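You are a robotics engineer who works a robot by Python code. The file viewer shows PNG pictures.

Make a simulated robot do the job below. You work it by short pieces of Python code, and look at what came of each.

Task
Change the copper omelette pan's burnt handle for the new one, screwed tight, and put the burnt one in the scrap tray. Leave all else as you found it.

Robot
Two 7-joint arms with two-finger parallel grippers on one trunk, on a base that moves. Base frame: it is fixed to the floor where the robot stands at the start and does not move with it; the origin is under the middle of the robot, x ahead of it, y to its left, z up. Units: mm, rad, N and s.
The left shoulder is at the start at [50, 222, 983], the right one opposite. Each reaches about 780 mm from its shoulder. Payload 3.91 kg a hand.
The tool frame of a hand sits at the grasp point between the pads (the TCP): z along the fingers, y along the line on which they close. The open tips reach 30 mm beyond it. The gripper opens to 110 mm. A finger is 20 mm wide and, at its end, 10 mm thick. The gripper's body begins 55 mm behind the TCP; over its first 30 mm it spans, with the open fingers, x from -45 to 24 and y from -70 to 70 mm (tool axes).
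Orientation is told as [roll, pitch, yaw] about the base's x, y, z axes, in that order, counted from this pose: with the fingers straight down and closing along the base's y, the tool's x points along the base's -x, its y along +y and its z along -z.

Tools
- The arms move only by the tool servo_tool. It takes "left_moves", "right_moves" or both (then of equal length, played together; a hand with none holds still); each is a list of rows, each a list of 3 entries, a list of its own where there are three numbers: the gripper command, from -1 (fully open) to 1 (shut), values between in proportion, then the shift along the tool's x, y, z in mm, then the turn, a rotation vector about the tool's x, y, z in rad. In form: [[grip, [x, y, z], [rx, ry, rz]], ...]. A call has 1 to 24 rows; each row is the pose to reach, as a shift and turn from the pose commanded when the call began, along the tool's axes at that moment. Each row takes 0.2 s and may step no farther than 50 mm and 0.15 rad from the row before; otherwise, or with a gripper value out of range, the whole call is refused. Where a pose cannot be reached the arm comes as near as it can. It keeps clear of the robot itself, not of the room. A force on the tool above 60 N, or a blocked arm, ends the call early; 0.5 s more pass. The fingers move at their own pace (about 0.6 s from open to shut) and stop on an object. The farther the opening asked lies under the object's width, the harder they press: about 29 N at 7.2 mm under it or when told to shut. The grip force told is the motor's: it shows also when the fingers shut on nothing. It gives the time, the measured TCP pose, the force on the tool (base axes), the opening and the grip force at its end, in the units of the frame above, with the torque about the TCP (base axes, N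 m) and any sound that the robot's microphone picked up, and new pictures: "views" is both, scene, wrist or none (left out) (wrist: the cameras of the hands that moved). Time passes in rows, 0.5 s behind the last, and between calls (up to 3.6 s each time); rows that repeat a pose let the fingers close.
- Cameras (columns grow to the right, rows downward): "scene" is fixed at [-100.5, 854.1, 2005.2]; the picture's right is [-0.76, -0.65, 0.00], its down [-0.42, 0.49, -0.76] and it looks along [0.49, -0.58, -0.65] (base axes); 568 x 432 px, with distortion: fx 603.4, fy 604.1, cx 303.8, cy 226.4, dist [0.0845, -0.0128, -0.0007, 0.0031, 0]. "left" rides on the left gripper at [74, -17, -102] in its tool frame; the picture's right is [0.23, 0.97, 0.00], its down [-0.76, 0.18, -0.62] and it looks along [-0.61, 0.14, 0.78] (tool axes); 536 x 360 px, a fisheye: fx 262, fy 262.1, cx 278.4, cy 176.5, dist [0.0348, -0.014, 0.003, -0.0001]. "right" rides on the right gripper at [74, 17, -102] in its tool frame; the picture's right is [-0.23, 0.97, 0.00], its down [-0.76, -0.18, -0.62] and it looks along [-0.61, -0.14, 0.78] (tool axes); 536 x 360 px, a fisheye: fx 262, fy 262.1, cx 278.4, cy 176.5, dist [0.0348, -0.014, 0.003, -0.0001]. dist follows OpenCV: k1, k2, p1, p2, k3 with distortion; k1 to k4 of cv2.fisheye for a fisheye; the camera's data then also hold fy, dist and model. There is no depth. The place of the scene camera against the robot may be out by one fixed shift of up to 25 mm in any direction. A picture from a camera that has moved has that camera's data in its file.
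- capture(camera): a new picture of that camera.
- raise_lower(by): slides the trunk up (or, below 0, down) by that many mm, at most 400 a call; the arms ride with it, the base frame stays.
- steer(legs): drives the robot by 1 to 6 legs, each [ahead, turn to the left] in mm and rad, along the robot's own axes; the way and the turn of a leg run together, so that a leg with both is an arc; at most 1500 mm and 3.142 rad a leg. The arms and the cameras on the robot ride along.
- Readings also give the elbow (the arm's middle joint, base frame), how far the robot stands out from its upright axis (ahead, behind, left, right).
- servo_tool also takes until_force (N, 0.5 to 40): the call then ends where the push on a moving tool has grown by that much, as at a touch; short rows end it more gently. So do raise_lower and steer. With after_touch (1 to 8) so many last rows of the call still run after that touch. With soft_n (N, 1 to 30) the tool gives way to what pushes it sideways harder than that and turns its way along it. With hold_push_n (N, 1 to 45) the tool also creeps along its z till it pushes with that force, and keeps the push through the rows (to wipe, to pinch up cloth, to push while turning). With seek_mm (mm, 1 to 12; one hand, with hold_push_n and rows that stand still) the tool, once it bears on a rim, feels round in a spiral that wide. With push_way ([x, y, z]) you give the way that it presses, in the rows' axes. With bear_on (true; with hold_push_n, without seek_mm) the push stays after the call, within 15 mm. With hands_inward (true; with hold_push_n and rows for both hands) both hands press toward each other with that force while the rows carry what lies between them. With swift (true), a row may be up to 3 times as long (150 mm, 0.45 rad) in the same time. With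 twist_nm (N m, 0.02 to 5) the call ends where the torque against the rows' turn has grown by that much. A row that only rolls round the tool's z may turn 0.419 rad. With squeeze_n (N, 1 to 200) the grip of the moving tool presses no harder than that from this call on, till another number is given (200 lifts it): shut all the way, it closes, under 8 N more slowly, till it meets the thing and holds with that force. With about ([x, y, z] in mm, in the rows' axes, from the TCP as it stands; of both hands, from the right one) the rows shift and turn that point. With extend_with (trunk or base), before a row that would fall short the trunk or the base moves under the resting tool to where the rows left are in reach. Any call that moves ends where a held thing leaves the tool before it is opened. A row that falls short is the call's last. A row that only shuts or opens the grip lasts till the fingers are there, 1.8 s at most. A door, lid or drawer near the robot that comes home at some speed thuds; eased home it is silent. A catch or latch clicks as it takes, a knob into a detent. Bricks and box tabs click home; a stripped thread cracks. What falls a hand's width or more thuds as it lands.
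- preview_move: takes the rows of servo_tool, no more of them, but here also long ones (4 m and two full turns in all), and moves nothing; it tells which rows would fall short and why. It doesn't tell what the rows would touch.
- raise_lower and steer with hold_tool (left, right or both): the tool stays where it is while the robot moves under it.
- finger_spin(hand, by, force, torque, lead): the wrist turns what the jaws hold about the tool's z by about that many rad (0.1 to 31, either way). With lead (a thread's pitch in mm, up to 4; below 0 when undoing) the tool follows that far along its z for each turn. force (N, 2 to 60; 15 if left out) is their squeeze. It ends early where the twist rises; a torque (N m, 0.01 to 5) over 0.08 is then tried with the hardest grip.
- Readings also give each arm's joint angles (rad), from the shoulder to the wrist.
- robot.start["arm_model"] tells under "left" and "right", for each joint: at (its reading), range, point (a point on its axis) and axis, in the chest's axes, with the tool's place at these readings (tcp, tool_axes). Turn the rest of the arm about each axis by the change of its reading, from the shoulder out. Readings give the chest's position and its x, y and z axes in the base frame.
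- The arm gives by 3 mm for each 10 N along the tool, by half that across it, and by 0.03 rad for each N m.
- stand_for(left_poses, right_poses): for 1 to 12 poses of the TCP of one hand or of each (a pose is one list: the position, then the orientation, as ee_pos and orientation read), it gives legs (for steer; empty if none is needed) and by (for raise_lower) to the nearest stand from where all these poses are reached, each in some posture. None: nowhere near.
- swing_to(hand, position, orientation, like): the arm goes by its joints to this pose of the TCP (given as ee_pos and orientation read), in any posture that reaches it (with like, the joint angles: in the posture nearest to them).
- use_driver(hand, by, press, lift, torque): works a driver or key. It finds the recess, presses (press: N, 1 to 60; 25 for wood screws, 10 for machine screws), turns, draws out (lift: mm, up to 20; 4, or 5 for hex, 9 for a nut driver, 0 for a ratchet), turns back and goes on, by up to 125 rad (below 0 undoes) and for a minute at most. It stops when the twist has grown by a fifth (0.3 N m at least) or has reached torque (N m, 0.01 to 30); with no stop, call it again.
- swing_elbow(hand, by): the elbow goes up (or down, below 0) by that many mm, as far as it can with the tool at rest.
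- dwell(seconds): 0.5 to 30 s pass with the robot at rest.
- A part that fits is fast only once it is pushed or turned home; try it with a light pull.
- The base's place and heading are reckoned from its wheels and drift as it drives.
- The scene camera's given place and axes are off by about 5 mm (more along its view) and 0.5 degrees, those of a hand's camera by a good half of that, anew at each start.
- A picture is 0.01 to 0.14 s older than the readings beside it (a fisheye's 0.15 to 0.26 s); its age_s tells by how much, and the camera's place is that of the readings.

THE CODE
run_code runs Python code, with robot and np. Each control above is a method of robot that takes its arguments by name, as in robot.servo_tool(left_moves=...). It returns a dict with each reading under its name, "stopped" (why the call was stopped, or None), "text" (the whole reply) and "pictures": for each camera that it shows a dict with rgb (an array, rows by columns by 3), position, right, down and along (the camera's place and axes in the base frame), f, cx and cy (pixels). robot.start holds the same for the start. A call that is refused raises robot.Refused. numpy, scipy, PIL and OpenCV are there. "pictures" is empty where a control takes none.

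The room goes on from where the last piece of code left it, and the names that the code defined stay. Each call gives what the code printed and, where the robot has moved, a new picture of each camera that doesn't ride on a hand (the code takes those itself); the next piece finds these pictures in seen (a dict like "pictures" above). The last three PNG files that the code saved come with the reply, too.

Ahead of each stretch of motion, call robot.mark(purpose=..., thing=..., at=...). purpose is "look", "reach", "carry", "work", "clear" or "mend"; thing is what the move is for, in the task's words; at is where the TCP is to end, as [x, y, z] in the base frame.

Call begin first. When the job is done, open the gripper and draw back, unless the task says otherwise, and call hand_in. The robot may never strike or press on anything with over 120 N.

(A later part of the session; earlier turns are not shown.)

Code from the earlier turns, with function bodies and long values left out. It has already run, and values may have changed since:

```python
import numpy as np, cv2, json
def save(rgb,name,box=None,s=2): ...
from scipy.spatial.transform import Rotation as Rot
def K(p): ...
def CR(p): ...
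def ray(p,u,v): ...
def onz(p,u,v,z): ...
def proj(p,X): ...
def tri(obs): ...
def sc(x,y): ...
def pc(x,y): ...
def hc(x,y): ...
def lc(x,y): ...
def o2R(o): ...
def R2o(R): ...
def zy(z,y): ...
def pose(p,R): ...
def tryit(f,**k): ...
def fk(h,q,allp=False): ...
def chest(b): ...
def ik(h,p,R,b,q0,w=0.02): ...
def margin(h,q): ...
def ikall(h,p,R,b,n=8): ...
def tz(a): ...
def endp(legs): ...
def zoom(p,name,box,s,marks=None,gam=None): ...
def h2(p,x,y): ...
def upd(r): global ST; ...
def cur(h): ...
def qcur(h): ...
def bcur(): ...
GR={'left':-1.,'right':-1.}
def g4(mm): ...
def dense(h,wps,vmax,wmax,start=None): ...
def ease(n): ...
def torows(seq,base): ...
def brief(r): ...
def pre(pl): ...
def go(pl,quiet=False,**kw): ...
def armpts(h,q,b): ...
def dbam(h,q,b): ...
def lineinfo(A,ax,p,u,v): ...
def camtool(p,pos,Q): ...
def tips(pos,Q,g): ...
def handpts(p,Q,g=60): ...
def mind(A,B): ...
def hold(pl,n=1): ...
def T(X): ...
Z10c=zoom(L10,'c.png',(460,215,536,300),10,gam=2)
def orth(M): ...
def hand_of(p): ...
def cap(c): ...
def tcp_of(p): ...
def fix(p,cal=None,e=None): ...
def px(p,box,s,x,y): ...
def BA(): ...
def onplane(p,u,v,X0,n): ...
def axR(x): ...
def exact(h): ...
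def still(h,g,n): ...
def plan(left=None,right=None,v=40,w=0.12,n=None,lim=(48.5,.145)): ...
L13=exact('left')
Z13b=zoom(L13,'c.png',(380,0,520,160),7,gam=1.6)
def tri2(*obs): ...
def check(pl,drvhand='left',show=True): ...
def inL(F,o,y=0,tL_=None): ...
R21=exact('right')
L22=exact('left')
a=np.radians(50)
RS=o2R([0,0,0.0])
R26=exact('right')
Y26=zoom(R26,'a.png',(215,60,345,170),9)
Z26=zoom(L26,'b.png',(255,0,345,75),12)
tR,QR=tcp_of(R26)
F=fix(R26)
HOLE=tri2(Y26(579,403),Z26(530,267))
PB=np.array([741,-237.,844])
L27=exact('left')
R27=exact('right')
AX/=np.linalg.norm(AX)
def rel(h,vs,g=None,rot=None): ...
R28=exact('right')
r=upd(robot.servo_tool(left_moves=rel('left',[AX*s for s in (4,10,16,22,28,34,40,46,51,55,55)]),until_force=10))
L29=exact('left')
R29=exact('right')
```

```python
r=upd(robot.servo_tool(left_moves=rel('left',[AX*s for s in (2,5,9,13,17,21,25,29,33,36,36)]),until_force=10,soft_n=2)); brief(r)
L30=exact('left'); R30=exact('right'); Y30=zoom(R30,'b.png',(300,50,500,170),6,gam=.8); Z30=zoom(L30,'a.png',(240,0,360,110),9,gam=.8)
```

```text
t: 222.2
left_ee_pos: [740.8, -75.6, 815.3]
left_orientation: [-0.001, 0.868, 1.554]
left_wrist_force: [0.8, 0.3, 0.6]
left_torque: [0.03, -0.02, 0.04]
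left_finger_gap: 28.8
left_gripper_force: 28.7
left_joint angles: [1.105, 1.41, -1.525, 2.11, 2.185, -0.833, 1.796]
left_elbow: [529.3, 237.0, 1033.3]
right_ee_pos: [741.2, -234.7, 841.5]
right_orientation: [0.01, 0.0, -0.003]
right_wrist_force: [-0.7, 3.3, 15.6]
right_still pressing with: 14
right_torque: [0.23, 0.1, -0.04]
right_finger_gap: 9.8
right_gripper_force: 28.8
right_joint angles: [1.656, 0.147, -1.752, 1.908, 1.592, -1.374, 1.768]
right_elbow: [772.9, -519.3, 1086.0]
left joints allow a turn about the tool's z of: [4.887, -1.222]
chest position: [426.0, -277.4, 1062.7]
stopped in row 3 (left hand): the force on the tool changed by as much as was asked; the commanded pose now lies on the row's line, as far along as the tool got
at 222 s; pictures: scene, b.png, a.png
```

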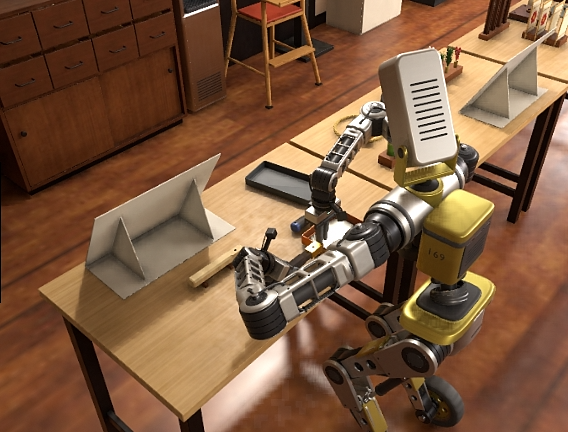

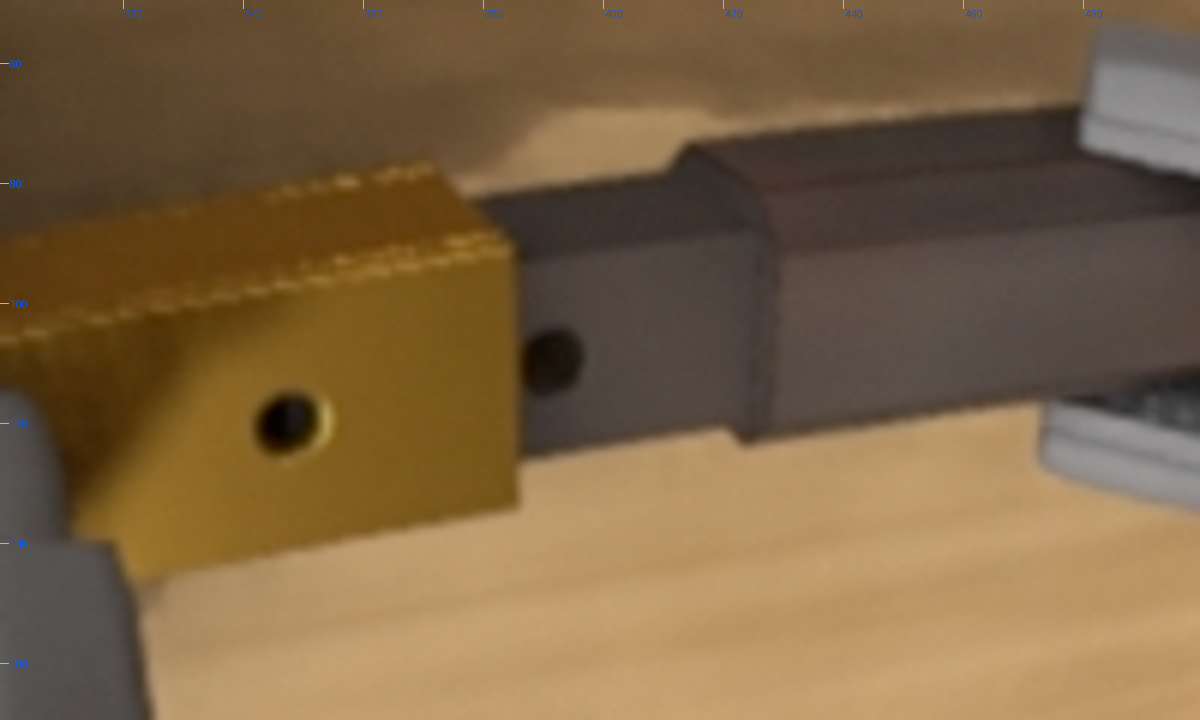

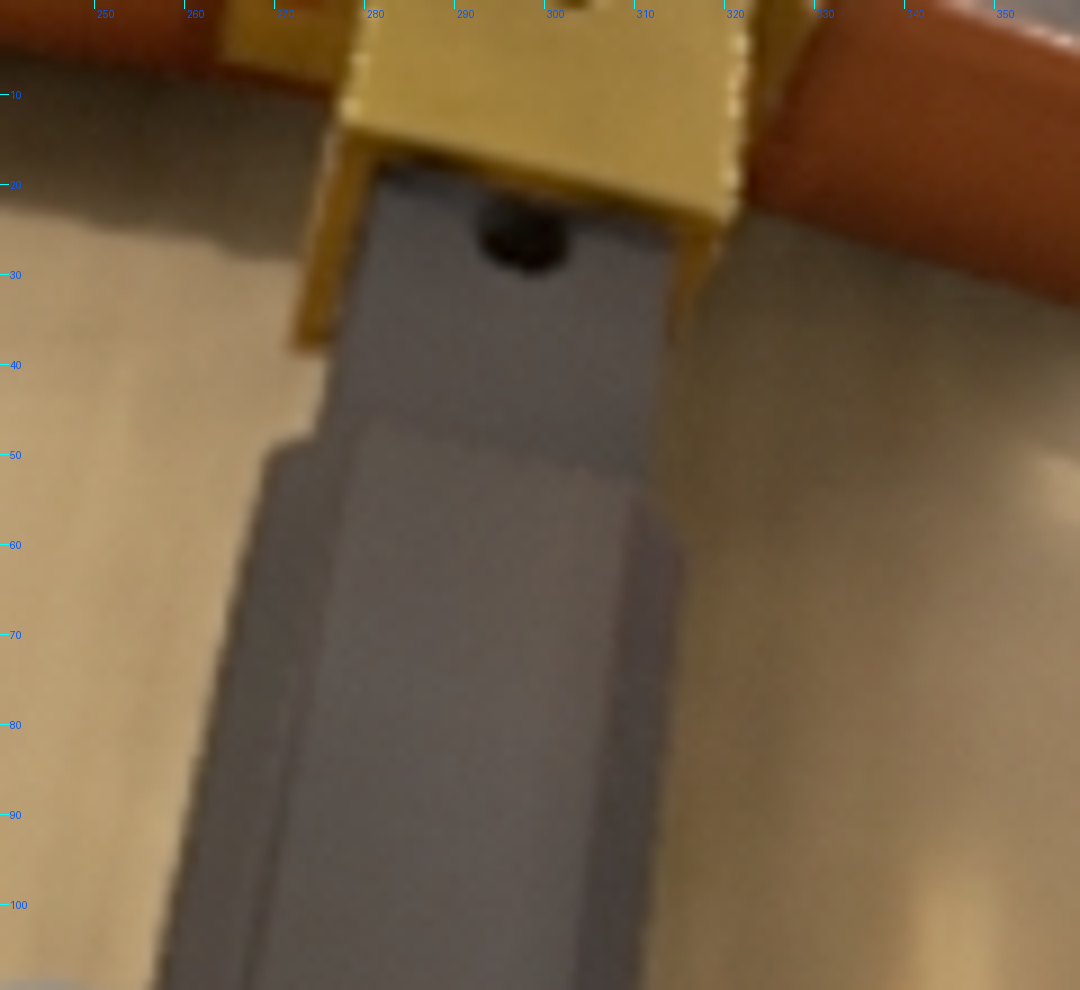

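```python
pL,QL=cur('left'); M=np.array([741.,-174,797]); Rx=Rot.from_rotvec([.012,0,0]).as_matrix()
p1=M+Rx@(pL-M)+[0,0,-1.0]; Q1=Rx@QL
seq=[(pL-AX*1.5,QL,1),(p1-AX*1.5,Q1,1),(p1-AX*1,Q1,1)]+[(p1+AX*s,Q1,1) for s in (1.5,5,9,13,17,21,25,29,33,36,36)]
r=go({'left':seq},until_force=10)
L31=exact('left'); R31=exact('right'); Y31=zoom(R31,'b.png',(300,50,500,170),6,gam=.8); Z31=zoom(L31,'a.png',(240,0,360,110),9,gam=.8)
```

```text
t: 225.2
left_ee_pos: [741.6, -38.3, 815.5]
left_orientation: [0.0, 0.859, 1.553]
left_wrist_force: [0.0, -0.7, -0.3]
left_torque: [-0.03, -0.01, -0.01]
left_finger_gap: 28.8
left_gripper_force: 28.4
left_joint angles: [1.091, 1.477, -1.504, 2.049, 2.257, -0.915, 1.677]
left_elbow: [510.5, 239.4, 1041.4]
right_ee_pos: [741.2, -234.7, 841.5]
right_orientation: [0.01, 0.0, -0.003]
right_wrist_force: [-1.0, 4.5, 12.9]
right_still pressing with: 14
right_torque: [0.26, 0.1, -0.01]
right_finger_gap: 9.8
right_gripper_force: 28.8
right_joint angles: [1.656, 0.147, -1.752, 1.908, 1.592, -1.374, 1.768]
right_elbow: [772.9, -519.3, 1086.0]
left joints allow a turn about the tool's z of: [4.712, -1.222]
chest position: [426.1, -277.4, 1062.6]
at 225 s; pictures: scene, b.png, a.png
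```

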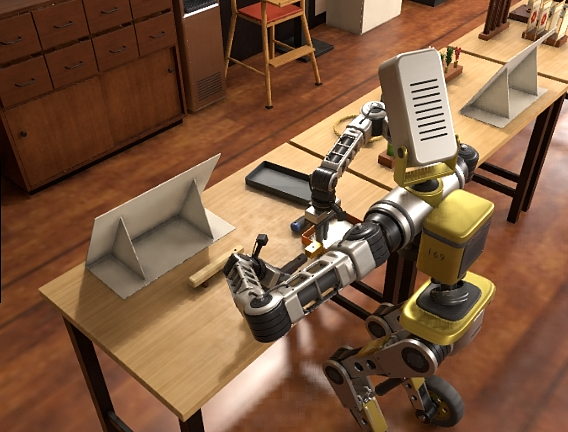

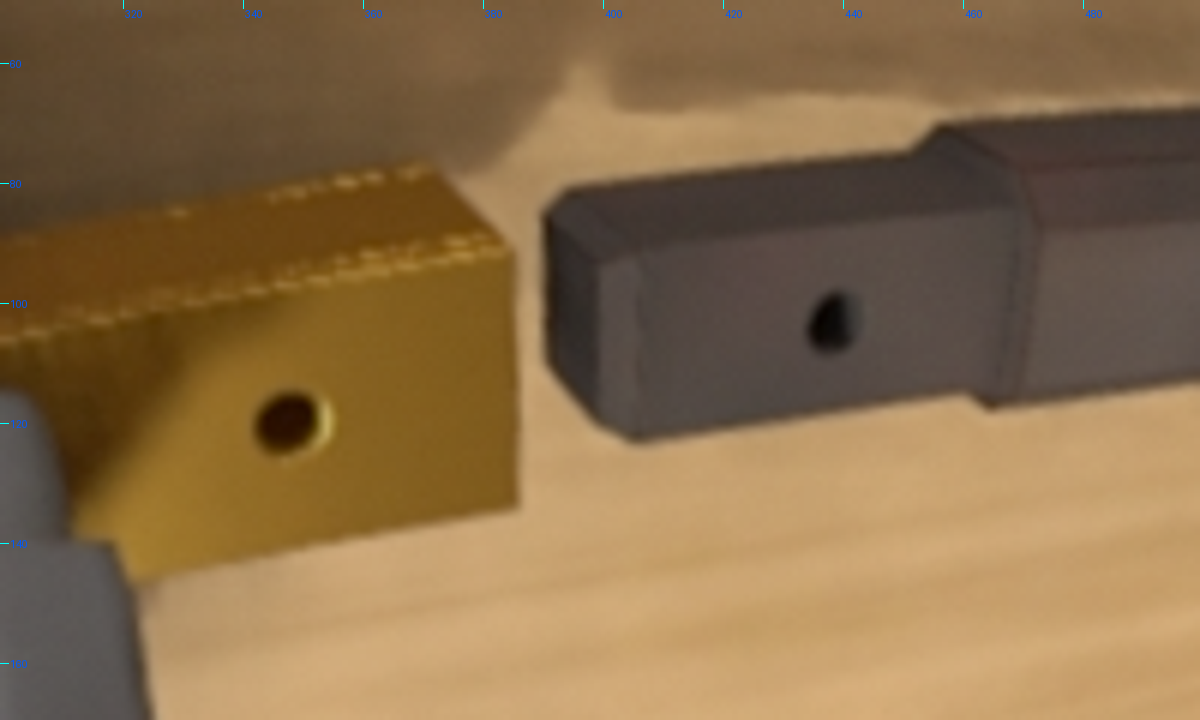

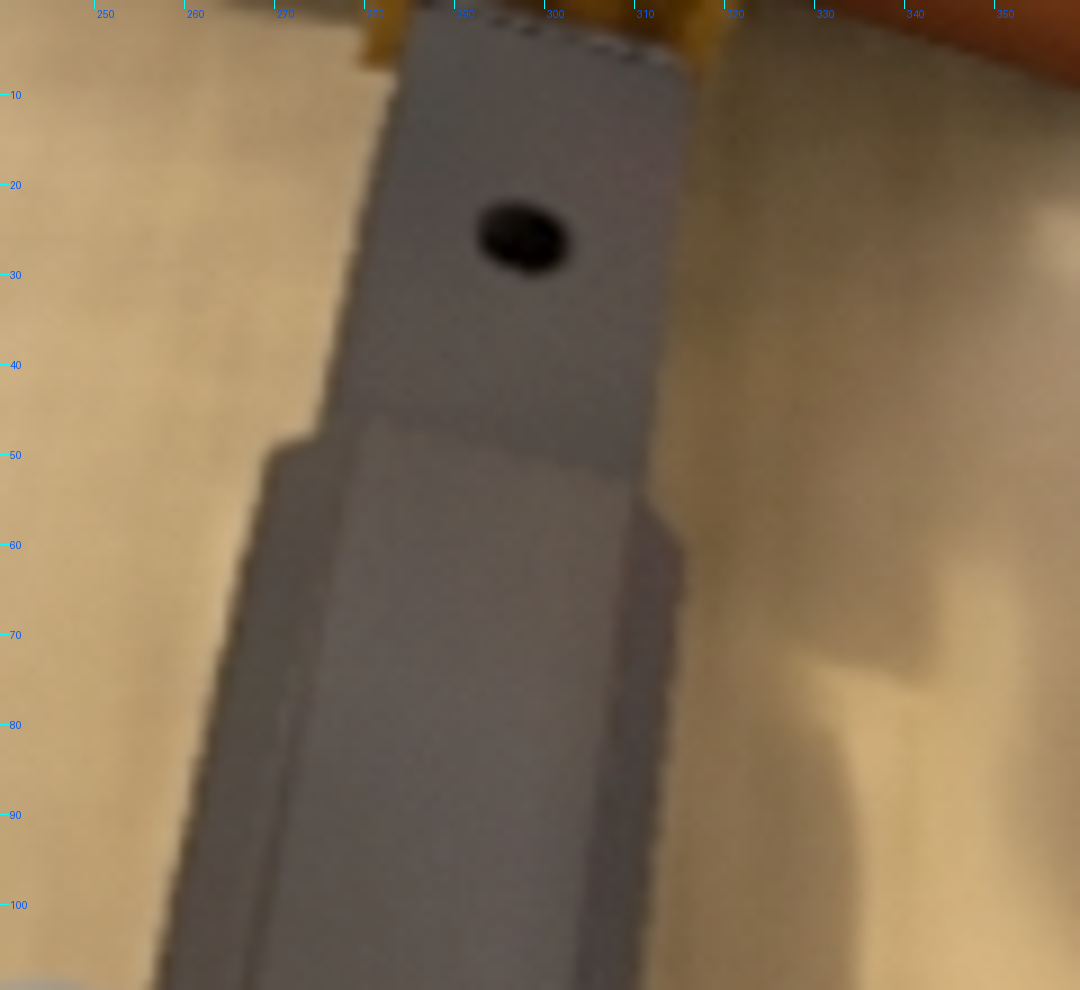

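```python
REF={'L':L31,'R':R31}
def Rz(t): return Rot.from_euler('z',t).as_matrix()
pL,QL=cur('left'); pR,QR=cur('right')
LG0=zy([0,-np.sin(a),-np.cos(a)],[-1,0,0])
TP=np.array([1006,-420,793.]); TY=np.pi/2-0.03
plT=plan(left=[(pL+[12,0,50],Rz(.1)@LG0),(np.array([870,-235,885.]),Rz(.85)@LG0),(TP+[-8,4,55],Rz(TY)@LG0),(TP+[0,0,12],Rz(TY)@LG0)],
        right=[(pR+[0,-8,35],RS),(np.array([738,-420,895.]),RS),(np.array([735,-500,895.]),RS),(np.array([735,-505,895.]),RS)],v=38)
check(plT,None); r=pre(plT)
HT=QL.T@(np.array([741,-161,797])-pL); HR=QL.T@(np.array([743,36,797])-pL)
print([(p+Q@HT).round() for p,Q,g in plT['left']]); print(plT['left'][-1][0]+plT['left'][-1][1]@HR)
pre({'left':plT['left']+[(TP,Rz(TY)@LG0,1)]})
```

```text
(114, 0.45, 0, 0.55, 0, None)
(119, 0.41, 0, 0.56, 0, None)
(123, 0.38, 0, 0.57, 0, None)
(116, 0.32, 0, 0.55, 0, None)
(103, 0.27, 0, 0.5, 0, None)
(88, 0.03, 0, 0.45, 0, None)
(61, 0.03, 0, 0.39, 0, None)
(40, 0.03, 0, 0.34, 0, None)
(30, 0.03, 0, 0.28, 0, None)
(28, 0.03, 0, 0.24, 0, None)
(35, 0.03, 8, 0.21, 0, None)
(17, 0.03, 23, 0.18, 0, None)
(13, 0.03, 37, 0.16, 0, None)
(20, 0.03, 49, 0.14, 0, None)
(30, 0.03, 54, 0.14, 0, None)
(42, 0.03, 52, 0.14, 0, None)
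(47, 0.03, 51, 0.14, 0, None)
{'left': array([ 0.478, -0.371, -0.335,  1.284,  0.035, -0.847,  2.972]), 'right': array([ 1.798,  1.19 , -1.724,  2.375,  1.671, -1.551,  1.194])}
17 rows
left hand would fall short: row 10, 11, 12, 13, 14, 15, 16, 17 (row 10: the arm would meet the robot's body; short by 19.0 mm and 0.052 rad; the last pose is in reach with the trunk moved by -250.0 mm; with extend_with the robot looks for a place from which the rows are in reach)
[array([ 745., -161.,  806.]), array([ 756., -161.,  834.]), array([ 779., -162.,  852.]), array([ 809., -176.,  857.]), array([ 840., -201.,  861.]), array([ 873., -233.,  865.]), array([ 906., -267.,  867.]), array([ 939., -298.,  868.]), array([ 969., -321.,  868.]), array([1001., -345.,  866.]), array([1034., -372.,  863.]), array([1065., -396.,  857.]), array([1092., -414.,  849.]), array([1112., -422.,  839.]), array([1124., -422.,  822.]), array([1128., -424.,  797.]), array([1129., -424.,  788.])]
[ 931.88  -419.006  785.372]
18 rows
left hand would fall short: row 10, 11, 12, 13, 14, 15, 16, 17, 18 (row 10: the arm would meet the other arm; short by 32.0 mm and 0.087 rad; the last pose is in reach with the trunk moved by -250.0 mm; with extend_with the robot looks for a place from which the rows are in reach)
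at 225 s; pictures: scene
```

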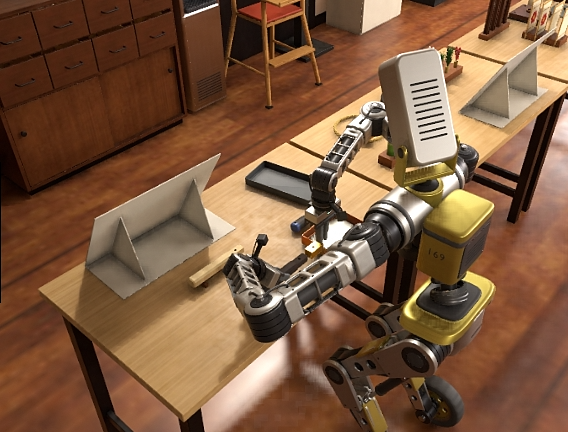

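```python
b=bcur(); res=[]
for by in (0,-.3,-.6):
  for ch in (1000,1063,1130):
    for p,yaw in [([1006,-420,793],-.03),([1003,-421,793],-.2)]:
        bb=(b[0],b[1],b[2]+by,ch); best=None
        for q0 in ([.9,-.1,-.6,1.1,2.6,1.1,1.0],[.6,0,0,1.1,2.2,1.2,.6]):
            q,e,er,el=ik('left',p,Rz(np.pi/2+yaw)@LG0,bb,np.array(q0),0.004)
            if best is None or (e+er*100,-el[2])<best[0]: best=((round(e+er*100),-el[2]),q,el)
        print(by,ch,yaw,best[0][0],best[1].round(2),best[2].round())
```

```text
0 1000 -0.03 22 [ 0.83 -0.37 -0.86  1.11  2.83  1.29  0.92] [ 683. -173.  825.]
0 1000 -0.2 20 [ 0.75 -0.37 -0.78  1.19  2.83  1.21  0.72] [ 670. -172.  810.]
0 1063 -0.03 14 [ 0.8  -0.37 -0.92  0.96  2.83  1.16  1.01] [ 677. -174.  882.]
0 1063 -0.2 10 [ 0.72 -0.37 -0.8   1.04  2.83  1.07  0.77] [ 664. -173.  867.]
0 1130 -0.03 16 [ 0.79 -0.37 -1.02  0.78  2.83  0.99  1.16] [ 674. -175.  946.]
0 1130 -0.2 5 [ 0.73 -0.37 -0.88  0.82  2.83  0.9   0.9 ] [ 665. -174.  935.]
-0.3 1000 -0.03 0 [ 0.73 -0.18 -0.6   1.39  2.76  1.5   0.82] [ 716. -197.  794.]
-0.3 1000 -0.2 0 [ 0.66 -0.17 -0.53  1.48  2.83  1.42  0.61] [ 705. -190.  781.]
-0.3 1063 -0.03 0 [ 0.65 -0.16 -0.63  1.3   2.72  1.36  0.91] [ 701. -187.  840.]
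-0.3 1063 -0.2 0 [ 0.6  -0.11 -0.61  1.39  2.83  1.28  0.73] [ 697. -170.  829.]
-0.3 1130 -0.03 0 [ 0.59 -0.16 -0.66  1.14  2.67  1.19  1.02] [ 690. -184.  897.]
-0.3 1130 -0.2 0 [ 0.57 -0.07 -0.69  1.24  2.81  1.11  0.87] [ 693. -159.  889.]
-0.6 1000 -0.03 0 [ 0.56  0.06 -0.38  1.73  2.72  1.65  0.76] [ 740. -206.  757.]
-0.6 1000 -0.2 0 [ 0.5   0.08 -0.33  1.81  2.83  1.57  0.61] [ 733. -194.  749.]
-0.6 1063 -0.03 0 [ 0.47  0.1  -0.43  1.65  2.72  1.5   0.89] [ 727. -184.  806.]
-0.6 1063 -0.2 0 [ 0.41  0.14 -0.39  1.73  2.83  1.41  0.74] [ 722. -167.  800.]
-0.6 1130 -0.03 0 [ 0.4   0.11 -0.46  1.5   2.68  1.33  1.01] [ 714. -172.  864.]
-0.6 1130 -0.2 0 [ 0.36  0.19 -0.47  1.58  2.81  1.24  0.89] [ 717. -147.  862.]
at 225 s; pictures: none, as the robot has not moved
```

```python
pL,QL=cur('left'); QA=Rz(0.014)@QL
ASIDE=np.array([834,-70,790.])
robot.mark(purpose='carry',thing='burnt handle',at=[834,-70,790])
go(plan(left=[(np.array([790,-48,820.]),QL),(ASIDE+[-4,2,20],QA),(ASIDE+[0,0,8],QA)],v=24),quiet=True)
r=go(plan(left=[(ASIDE+[0,0,-5],QA)],n=5),until_force=2.5)
L32=exact('left'); save(L32['rgb'],'a.png'); print(cur('left')[0])
```

```text
STOPPED stopped in row 4 (left hand): the force on the tool changed by as much as was asked; the commanded pose now lies on the row's line, as far along as the tool got
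t: 228.3
left_ee_pos: [832.5, -71.5, 791.2]
left_orientation: [0.004, 0.86, 1.572]
left_wrist_force: [0.1, 0.1, -0.2]
left_torque: [-0.03, 0.0, -0.05]
left_finger_gap: 28.8
left_gripper_force: 29.6
left_joint angles: [1.101, 1.145, -1.457, 1.728, 2.215, -0.951, 1.745]
left_elbow: [594.2, 209.3, 1000.2]
right_ee_pos: [741.2, -234.8, 841.5]
right_orientation: [0.01, 0.0, -0.003]
right_wrist_force: [-0.1, 4.6, 12.6]
right_still pressing with: 14
right_torque: [0.3, 0.07, -0.01]
right_finger_gap: 9.8
right_gripper_force: 29.3
right_joint angles: [1.656, 0.147, -1.752, 1.908, 1.593, -1.374, 1.768]
right_elbow: [772.9, -519.3, 1086.0]
left joints allow a turn about the tool's z of: [4.887, -1.396]
chest position: [426.1, -277.4, 1062.6]
stopped in row 4 (left hand): the force on the tool changed by as much as was asked; the commanded pose now lies on the row's line, as far along as the tool got
[834.565 -69.877 791.741]
at 228 s; pictures: scene, a.png
```

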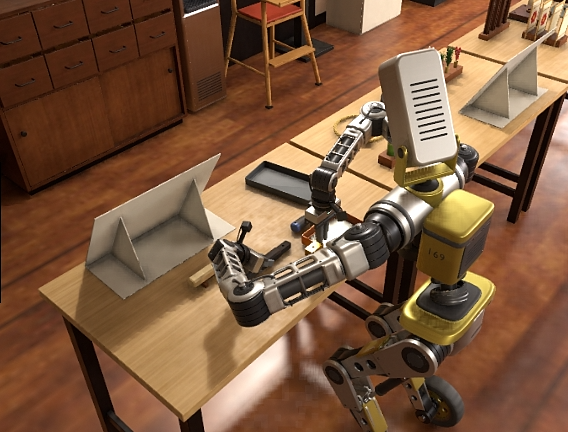

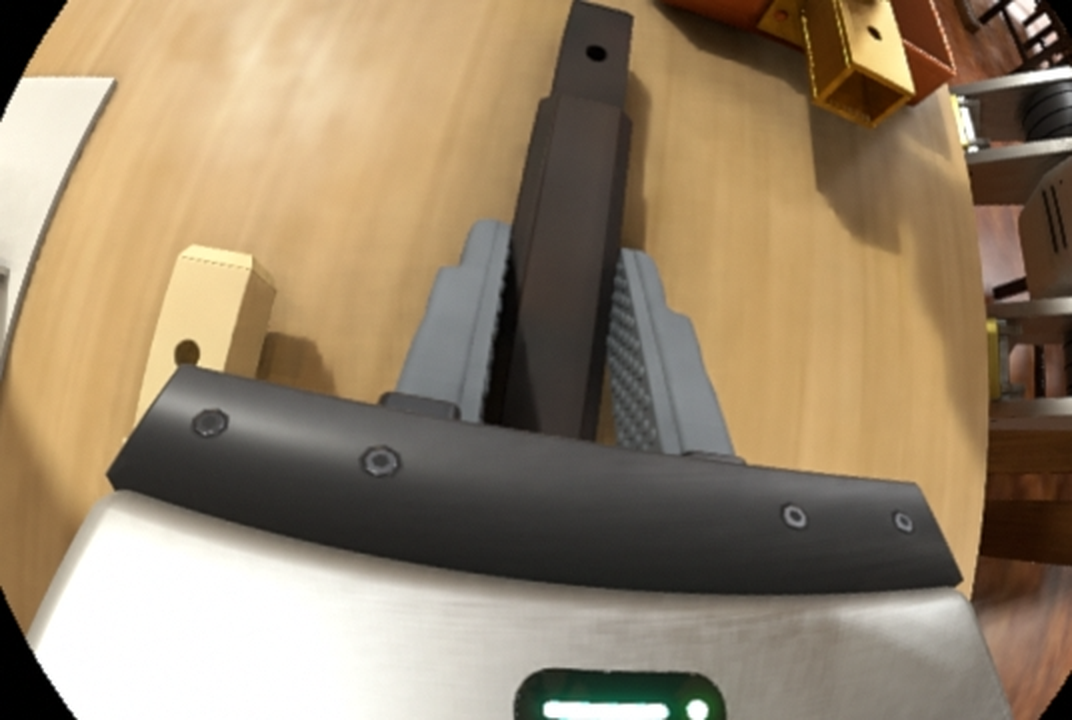

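```python
BURNT=tcp_of(L32)
NH=tri2(h2(L32,187,353),h2(L22,120,245),h2(R21,680,25),Z10c(355,383),Z13b(231,981)); print(NH)
F=fix(L13); e=[onz(F,*Z13b(*q)[1:],798) for q in [(330,1000),(843,852),(335,940),(845,785)]]; print(e)
dn=(e[1]-e[0])/np.linalg.norm(e[1]-e[0]); print(dn)
pL,QL=cur('left'); g=g4(46); GR['left']=g
NY=-np.arcsin(dn[0]); NG=Rz(NY)@LG0; NP=NH[0]+dn*95+[0,0,8.5]; print(NP,NY)
robot.mark(purpose='reach',thing='new handle',at=[float(x) for x in NP])
p2=plan(left=[(pL+[0,6,40],QL),(np.array([880,-5,855.]),NG),(NP+[0,0,36],NG)],v=30)
go({'left':[(pL,QL,g)]*2+hold(p2)['left']})
L33=exact('left'); save(L33['rgb'],'a.png'); Z33=zoom(L33,'b.png',(220,0,360,225),5,gam=1.5)
```

```text
(array([919.116, -47.965, 796.075]), [0.38, 0.7, 0.49, 0.34, 1.35])
[array([931.622, -25.725, 798.   ]), array([934.679, 123.39 , 798.   ]), array([916.062, -23.853, 798.   ]), array([915.68 , 121.737, 798.   ])]
[0.02 1.   0.  ]
[921.063  47.015 804.575] -0.020501177669042765
t: 231.2
left_ee_pos: [920.4, 46.5, 841.3]
left_orientation: [-0.006, 0.871, 1.548]
left_wrist_force: [0.6, 0.4, -0.4]
left_torque: [-0.01, -0.04, -0.02]
left_finger_gap: 45.5
left_gripper_force: 0.1
left_joint angles: [1.218, 0.995, -1.325, 1.079, 2.306, -1.457, 1.485]
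left_elbow: [637.5, 186.3, 1005.8]
right_ee_pos: [741.2, -234.8, 841.5]
right_orientation: [0.01, 0.0, -0.001]
right_wrist_force: [-0.3, 3.9, 12.8]
right_still pressing with: 14
right_torque: [0.26, 0.07, 0.03]
right_finger_gap: 9.8
right_gripper_force: 28.6
right_joint angles: [1.655, 0.147, -1.752, 1.908, 1.592, -1.374, 1.768]
right_elbow: [772.9, -519.3, 1086.0]
left joints allow a turn about the tool's z of: [4.538, -1.571]
chest position: [426.1, -277.4, 1062.7]
at 231 s; pictures: scene, a.png, b.png
```

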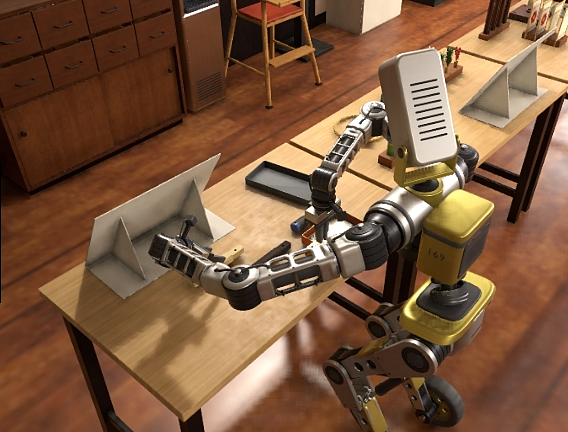

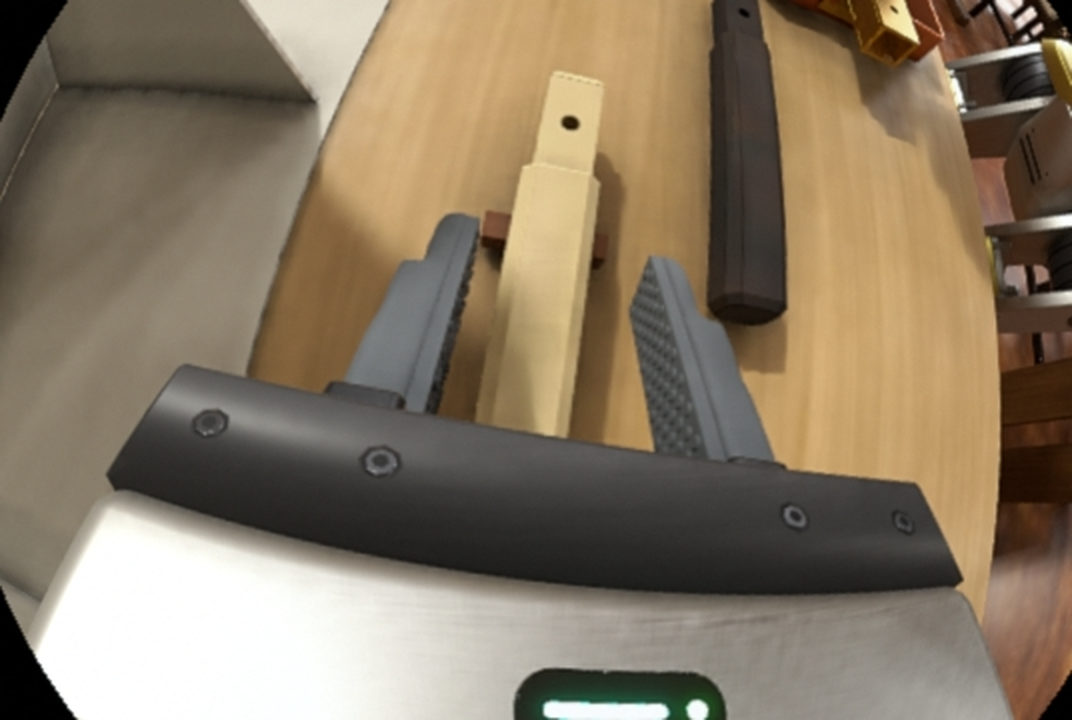

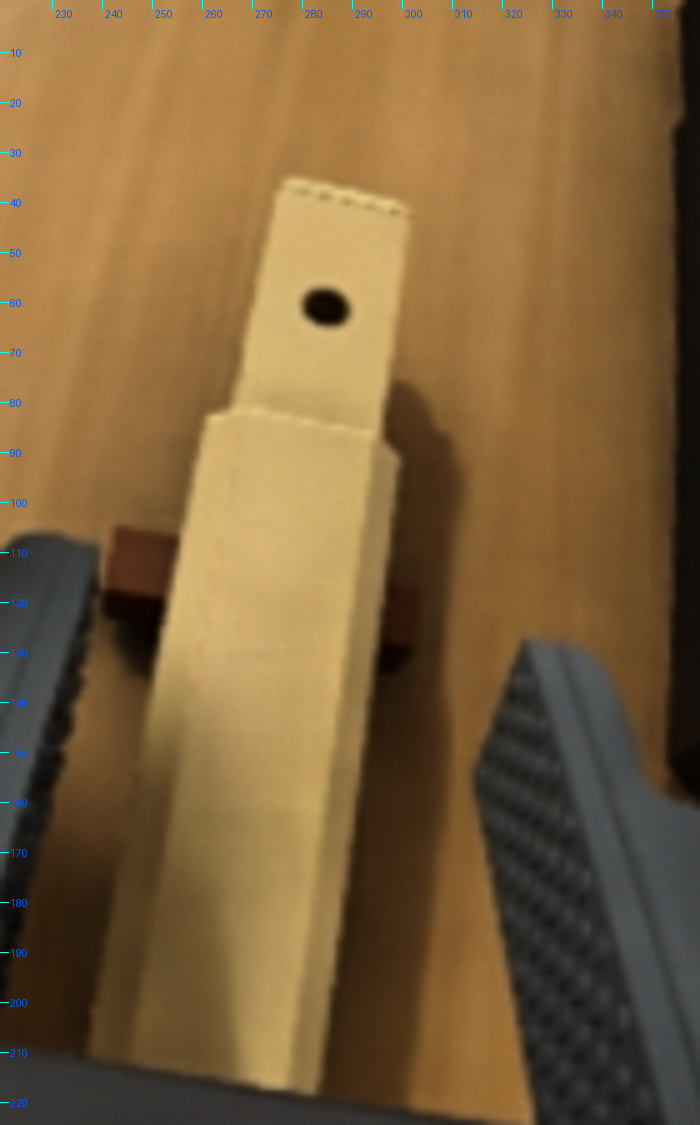

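```python
NH=tri2(Z33(326,307),h2(L32,187,353),h2(L22,120,245),h2(R21,680,25)); print(NH)
F=fix(L33); zt=NH[0][2]
ed=[onz(F,*Z33(*q)[1:],zt-4.5) for q in [(206,420),(400,460),(90,1045),(320,1085)]]; print(ed)
ed2=[onz(F,*Z33(*q)[1:],zt+3) for q in [(237,408),(376,435),(130,1055),(290,1080)]]; print(ed2)
ten=[onz(F,*Z33(*q)[1:],zt) for q in [(278,190),(409,215),(233,405),(382,428)]]; print(ten)
BH=tri2(Y31(834,322),Z31(524,238)); tL,QL=tcp_of(L31); print('burnt hole',BH,BH[0]-tL,QL.T@(BH[0]-tL))
F=fix(L31); print([onz(F,*Z31(*q)[1:],BH[0][2]) for q in [(408,15),(695,85),(316,430),(645,470)]])
```

```text
(array([919.713, -47.08 , 794.553]), [1.16, 0.81, 0.88, 0.86])
[array([934.489, -24.304, 790.053]), array([905.254, -24.16 , 790.053]), array([935.99 ,  66.711, 790.053]), array([905.886,  67.55 , 790.053])]
[array([930.655, -22.663, 797.553]), array([910.562, -22.874, 797.553]), array([931.068,  67.664, 797.553]), array([911.122,  67.888, 797.553])]
[array([930.32 , -67.014, 794.553]), array([909.079, -67.839, 794.553]), array([931.164, -24.916, 794.553]), array([909.304, -26.164, 794.553])]
burnt hole (array([ 742.412, -133.141,  806.231]), [0.49, 0.49]) [ -0.652 -94.775  -9.47 ] [54.642 -0.882 78.013]
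[array([ 753.082, -154.114,  806.231]), array([ 730.601, -154.211,  806.231]), array([ 753.92 , -110.837,  806.231]), array([ 731.587, -113.904,  806.231])]
at 231 s; pictures: none, as the robot has not moved
```

```python
NG=Rz(-0.010)@LG0; NP=np.array([920.7,47.7,803.6])
pl=plan(left=[(NP,NG,g4(42))],v=12); pl['left']+=[(NP,NG,g4(32))]+[(NP,NG,1)]*3
go(pl)
L34=exact('left'); Z34=zoom(L34,'a.png',(240,0,360,110),9,gam=1.3); print(cur('left'))
```

```text
t: 234.1
left_ee_pos: [918.7, 47.1, 804.3]
left_orientation: [-0.003, 0.876, 1.56]
left_wrist_force: [0.7, -0.1, 0.7]
left_mean force: [0.38, -0.2, 0.81]
left_torque: [0.0, 0.02, -0.01]
left_finger_gap: 28.8
left_gripper_force: 29.0
left_joint angles: [1.162, 0.963, -1.36, 1.016, 2.334, -1.412, 1.405]
left_elbow: [641.1, 180.7, 995.3]
right_ee_pos: [741.2, -234.8, 841.5]
right_orientation: [0.01, 0.0, -0.001]
right_wrist_force: [0.4, 4.6, 13.8]
right_mean force: [-0.69, 4.64, 12.88]
right_still pressing with: 14
right_torque: [0.25, 0.11, 0.04]
right_finger_gap: 9.8
right_gripper_force: 29.0
right_joint angles: [1.653, 0.147, -1.754, 1.908, 1.59, -1.372, 1.768]
right_elbow: [772.9, -519.3, 1086.0]
left joints allow a turn about the tool's z of: [4.538, -1.745]
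chest position: [425.0, -277.4, 1063.2]
(array([919.254,  47.692, 803.179]), array([[-0.007, -1.   , -0.006],
       [-0.639,  0.009, -0.769],
       [ 0.769, -0.001, -0.639]]))
at 234 s; pictures: scene, a.png
```

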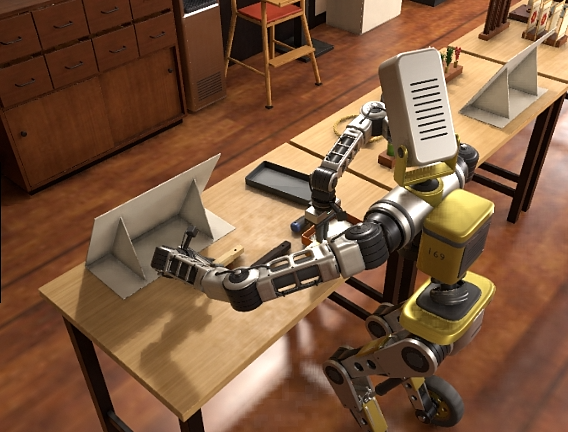

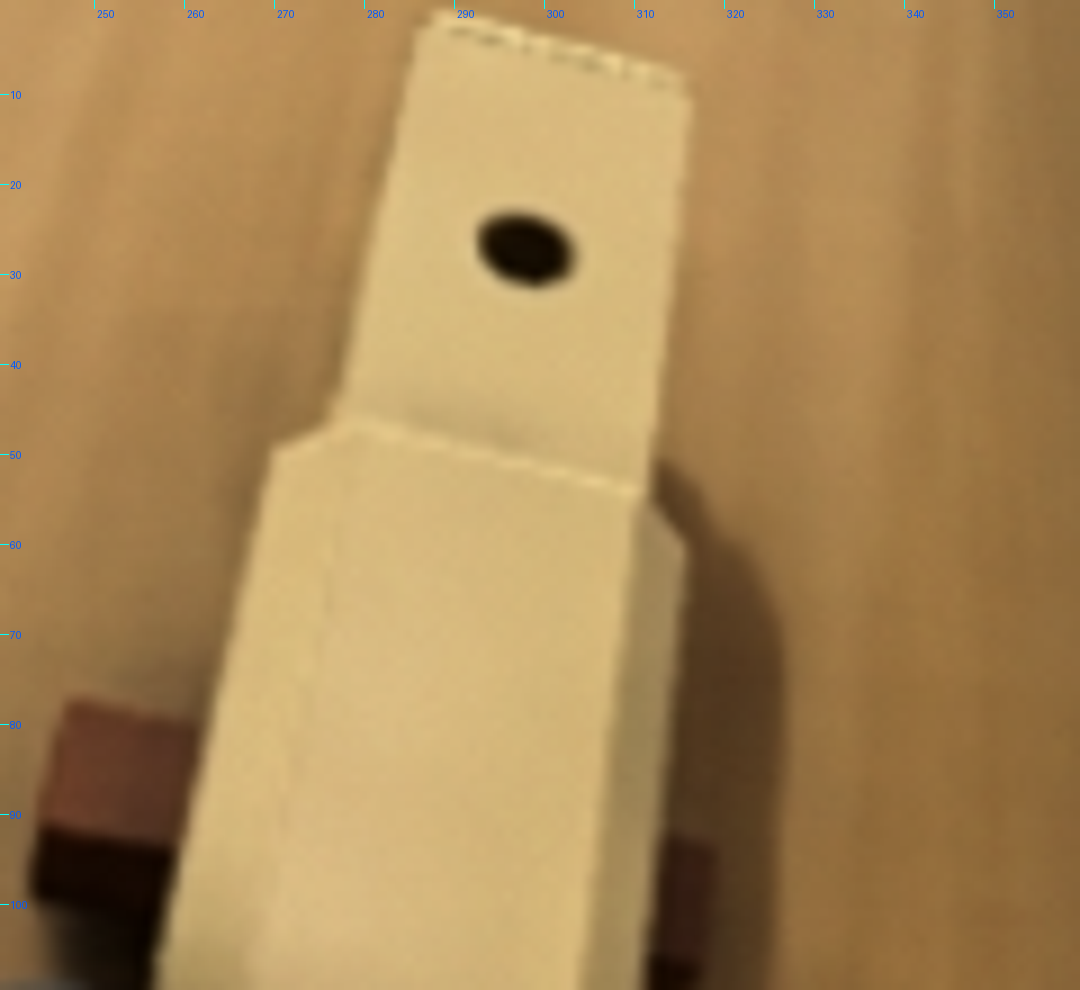

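```python
pL,QL=cur('left'); t31,Q31=tcp_of(L31); print(t31,Q31)
QI=zy(QL[:,2],QL[:,1]); yaw_now=np.arctan2(QL[1,1],-QL[0,1])
aN=np.arccos(-QL[2,2]); QI=Rz(-0.015)@zy([0,-np.sin(aN),-np.cos(aN)],[-1,0,0])
PI=t31+[0,0,-0.6]
robot.mark(purpose='carry',thing='new handle',at=[742,-103,815])
pl=plan(left=[(pL+[-6,0,28],QL),(np.array([830,10,835.]),QI),(PI+[6,14,5],QI),(PI,QI)],v=28)
go(hold(pl))
L35=exact('left'); R35=exact('right'); Y35=zoom(R35,'b.png',(300,50,500,170),6,gam=1.1); Z35=zoom(L35,'a.png',(240,0,360,110),9,gam=1.3); print(cur('left'))
```

```text
[743.063 -38.366 815.701] [[-0.009 -1.    -0.013]
 [-0.652  0.016 -0.758]
 [ 0.758  0.001 -0.652]]
t: 236.9
left_ee_pos: [744.1, -38.2, 817.3]
left_orientation: [-0.006, 0.874, 1.551]
left_wrist_force: [-0.2, 0.1, -0.7]
left_torque: [-0.02, -0.01, -0.01]
left_finger_gap: 28.8
left_gripper_force: 29.5
left_joint angles: [0.958, 1.473, -1.368, 2.035, 2.267, -0.925, 1.66]
left_elbow: [508.6, 242.0, 1039.1]
right_ee_pos: [741.3, -234.8, 841.5]
right_orientation: [0.01, 0.0, -0.003]
right_wrist_force: [-1.0, 4.3, 13.1]
right_still pressing with: 14
right_torque: [0.19, 0.07, 0.0]
right_finger_gap: 9.8
right_gripper_force: 29.4
right_joint angles: [1.653, 0.147, -1.754, 1.908, 1.59, -1.372, 1.768]
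right_elbow: [772.9, -519.3, 1086.0]
left joints allow a turn about the tool's z of: [4.712, -1.222]
chest position: [425.1, -277.3, 1063.2]
(array([743.616, -36.831, 817.55 ]), array([[-0.01 , -1.   , -0.008],
       [-0.642,  0.013, -0.767],
       [ 0.767, -0.002, -0.642]]))
at 237 s; pictures: scene, b.png, a.png
```

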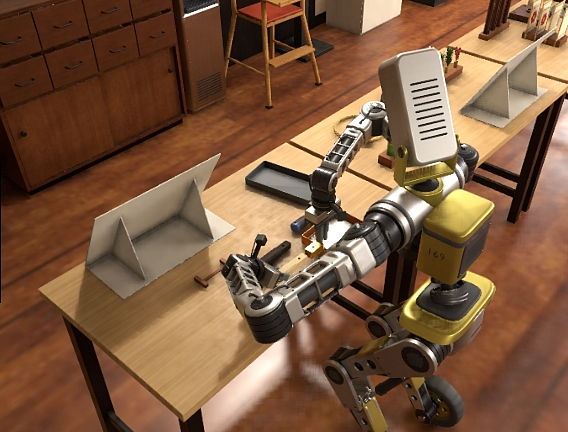

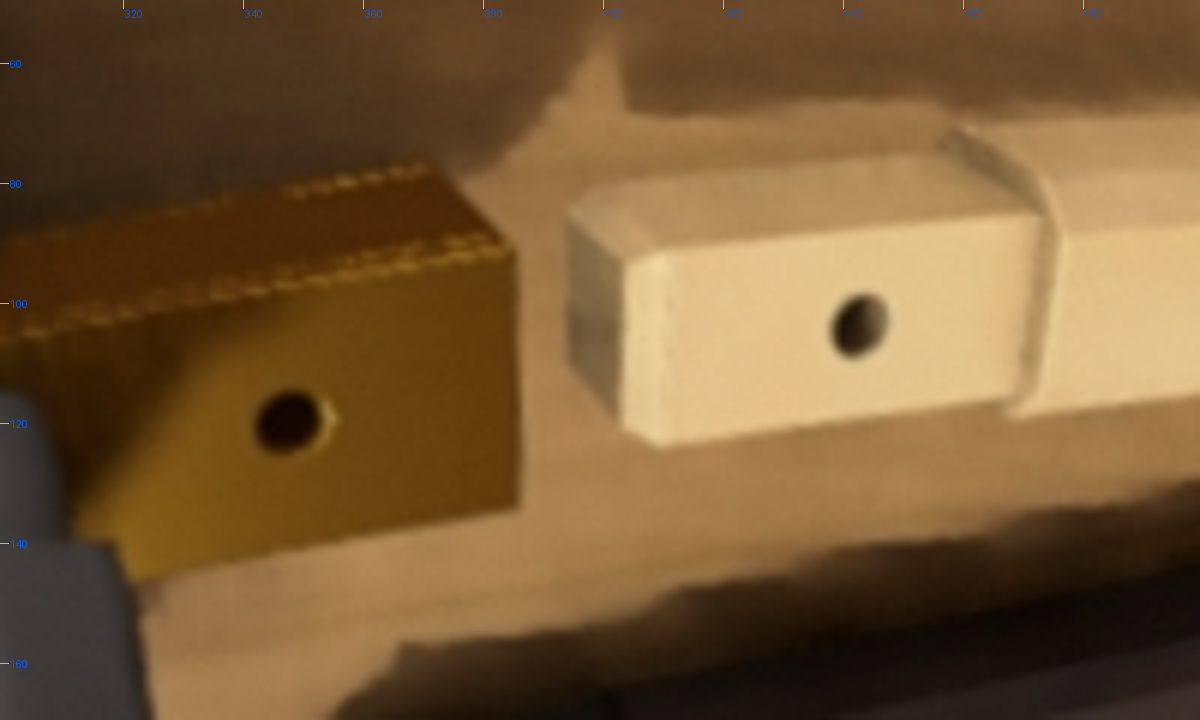

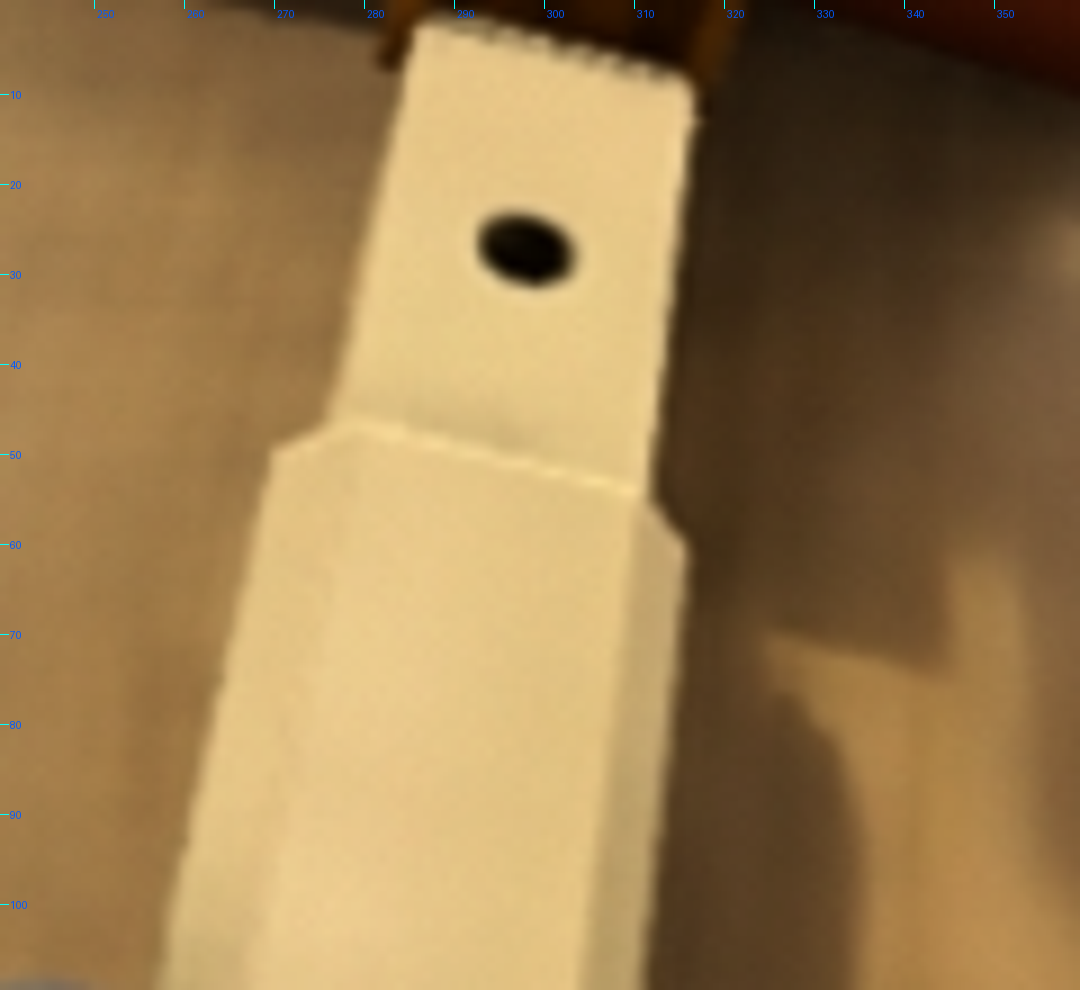

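```python
NH2=tri2(Y35(859,325),Z35(526,250)); print(NH2,BH,NH2[0]-BH[0])
print('nose a',tri2(Y35(672,250),Z35(695,95))[0],tri2(Y31(640,248),Z31(695,85))[0])
print('nose b',tri2(Y35(660,447),Z35(417,28))[0],tri2(Y31(638,443),Z31(412,12))[0])
print('shoulder',tri2(Y35(1060,235),Z35(640,492))[0],tri2(Y31(1042,228),Z31(632,478))[0])
print('socket corners',[onz(fix(R35),*Y35(*q)[1:],809.7) for q in [(516,252),(519,509),(293,423)]])
print('socket in L',[onz(fix(p),*q[1:],785) for p,q in [(L35,Z35(378,68)),(L31,Z31(360,66))]])
```

```text
(array([ 742.533, -131.471,  808.224]), [0.07, 0.07]) (array([ 742.412, -133.141,  806.231]), [0.49, 0.49]) [0.121 1.67  1.993]
nose a [ 731.27  -153.784  807.925] [ 731.097 -155.754  805.362]
nose b [ 753.341 -154.344  807.387] [ 753.276 -155.854  805.516]
shoulder [ 733.324 -108.322  811.743] [ 733.235 -109.595  810.22 ]
socket corners [array([ 728.398, -170.96 ,  809.7  ]), array([ 756.575, -171.292,  809.7  ]), array([ 742.086, -194.148,  809.7  ])]
socket in L [array([ 754.535, -173.604,  785.   ]), array([ 755.105, -170.308,  785.   ])]
at 237 s; pictures: none, as the robot has not moved
```

```python
robot.mark(purpose='work',thing='new handle',at=[742,-100,815])
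d0=np.array([-0.2,0,-1.9])
r=upd(robot.servo_tool(left_moves=rel('left',[d0-AX*s for s in (2,6,10,14,18,22,26,30,35,40,45,50,55,59,62,65,67)]),until_force=6,soft_n=2)); brief(r)
L36=exact('left'); R36=exact('right'); Y36=zoom(R36,'b.png',(260,50,460,170),6,gam=1.1); Z36=zoom(L36,'a.png',(240,0,360,110),9,gam=1.3); print(cur('left'))
```

```text
t: 238.6
left_ee_pos: [743.9, -50.6, 813.6]
left_orientation: [-0.006, 0.874, 1.551]
left_wrist_force: [-0.6, -0.4, -0.3]
left_torque: [0.02, 0.0, -0.03]
left_finger_gap: 28.8
left_gripper_force: 28.7
left_joint angles: [0.951, 1.447, -1.368, 2.058, 2.232, -0.894, 1.705]
left_elbow: [512.8, 242.0, 1034.4]
right_ee_pos: [740.1, -236.2, 842.4]
right_orientation: [0.004, -0.002, -0.005]
right_wrist_force: [-1.3, -1.1, 16.9]
right_still pressing with: 14
right_torque: [0.11, 0.08, -0.07]
right_finger_gap: 9.6
right_gripper_force: 28.6
right_joint angles: [1.655, 0.145, -1.754, 1.904, 1.593, -1.379, 1.768]
right_elbow: [772.9, -519.3, 1086.0]
left joints allow a turn about the tool's z of: [4.712, -1.222]
chest position: [424.9, -277.8, 1063.2]
stopped in row 6 (left hand): the force on the tool changed by as much as was asked; the commanded pose now lies on the row's line, as far along as the tool got
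(array([744.048, -51.421, 814.221]), array([[-0.012, -1.   , -0.011],
       [-0.643,  0.016, -0.766],
       [ 0.766, -0.002, -0.643]]))
at 239 s; pictures: scene, b.png, a.png
```

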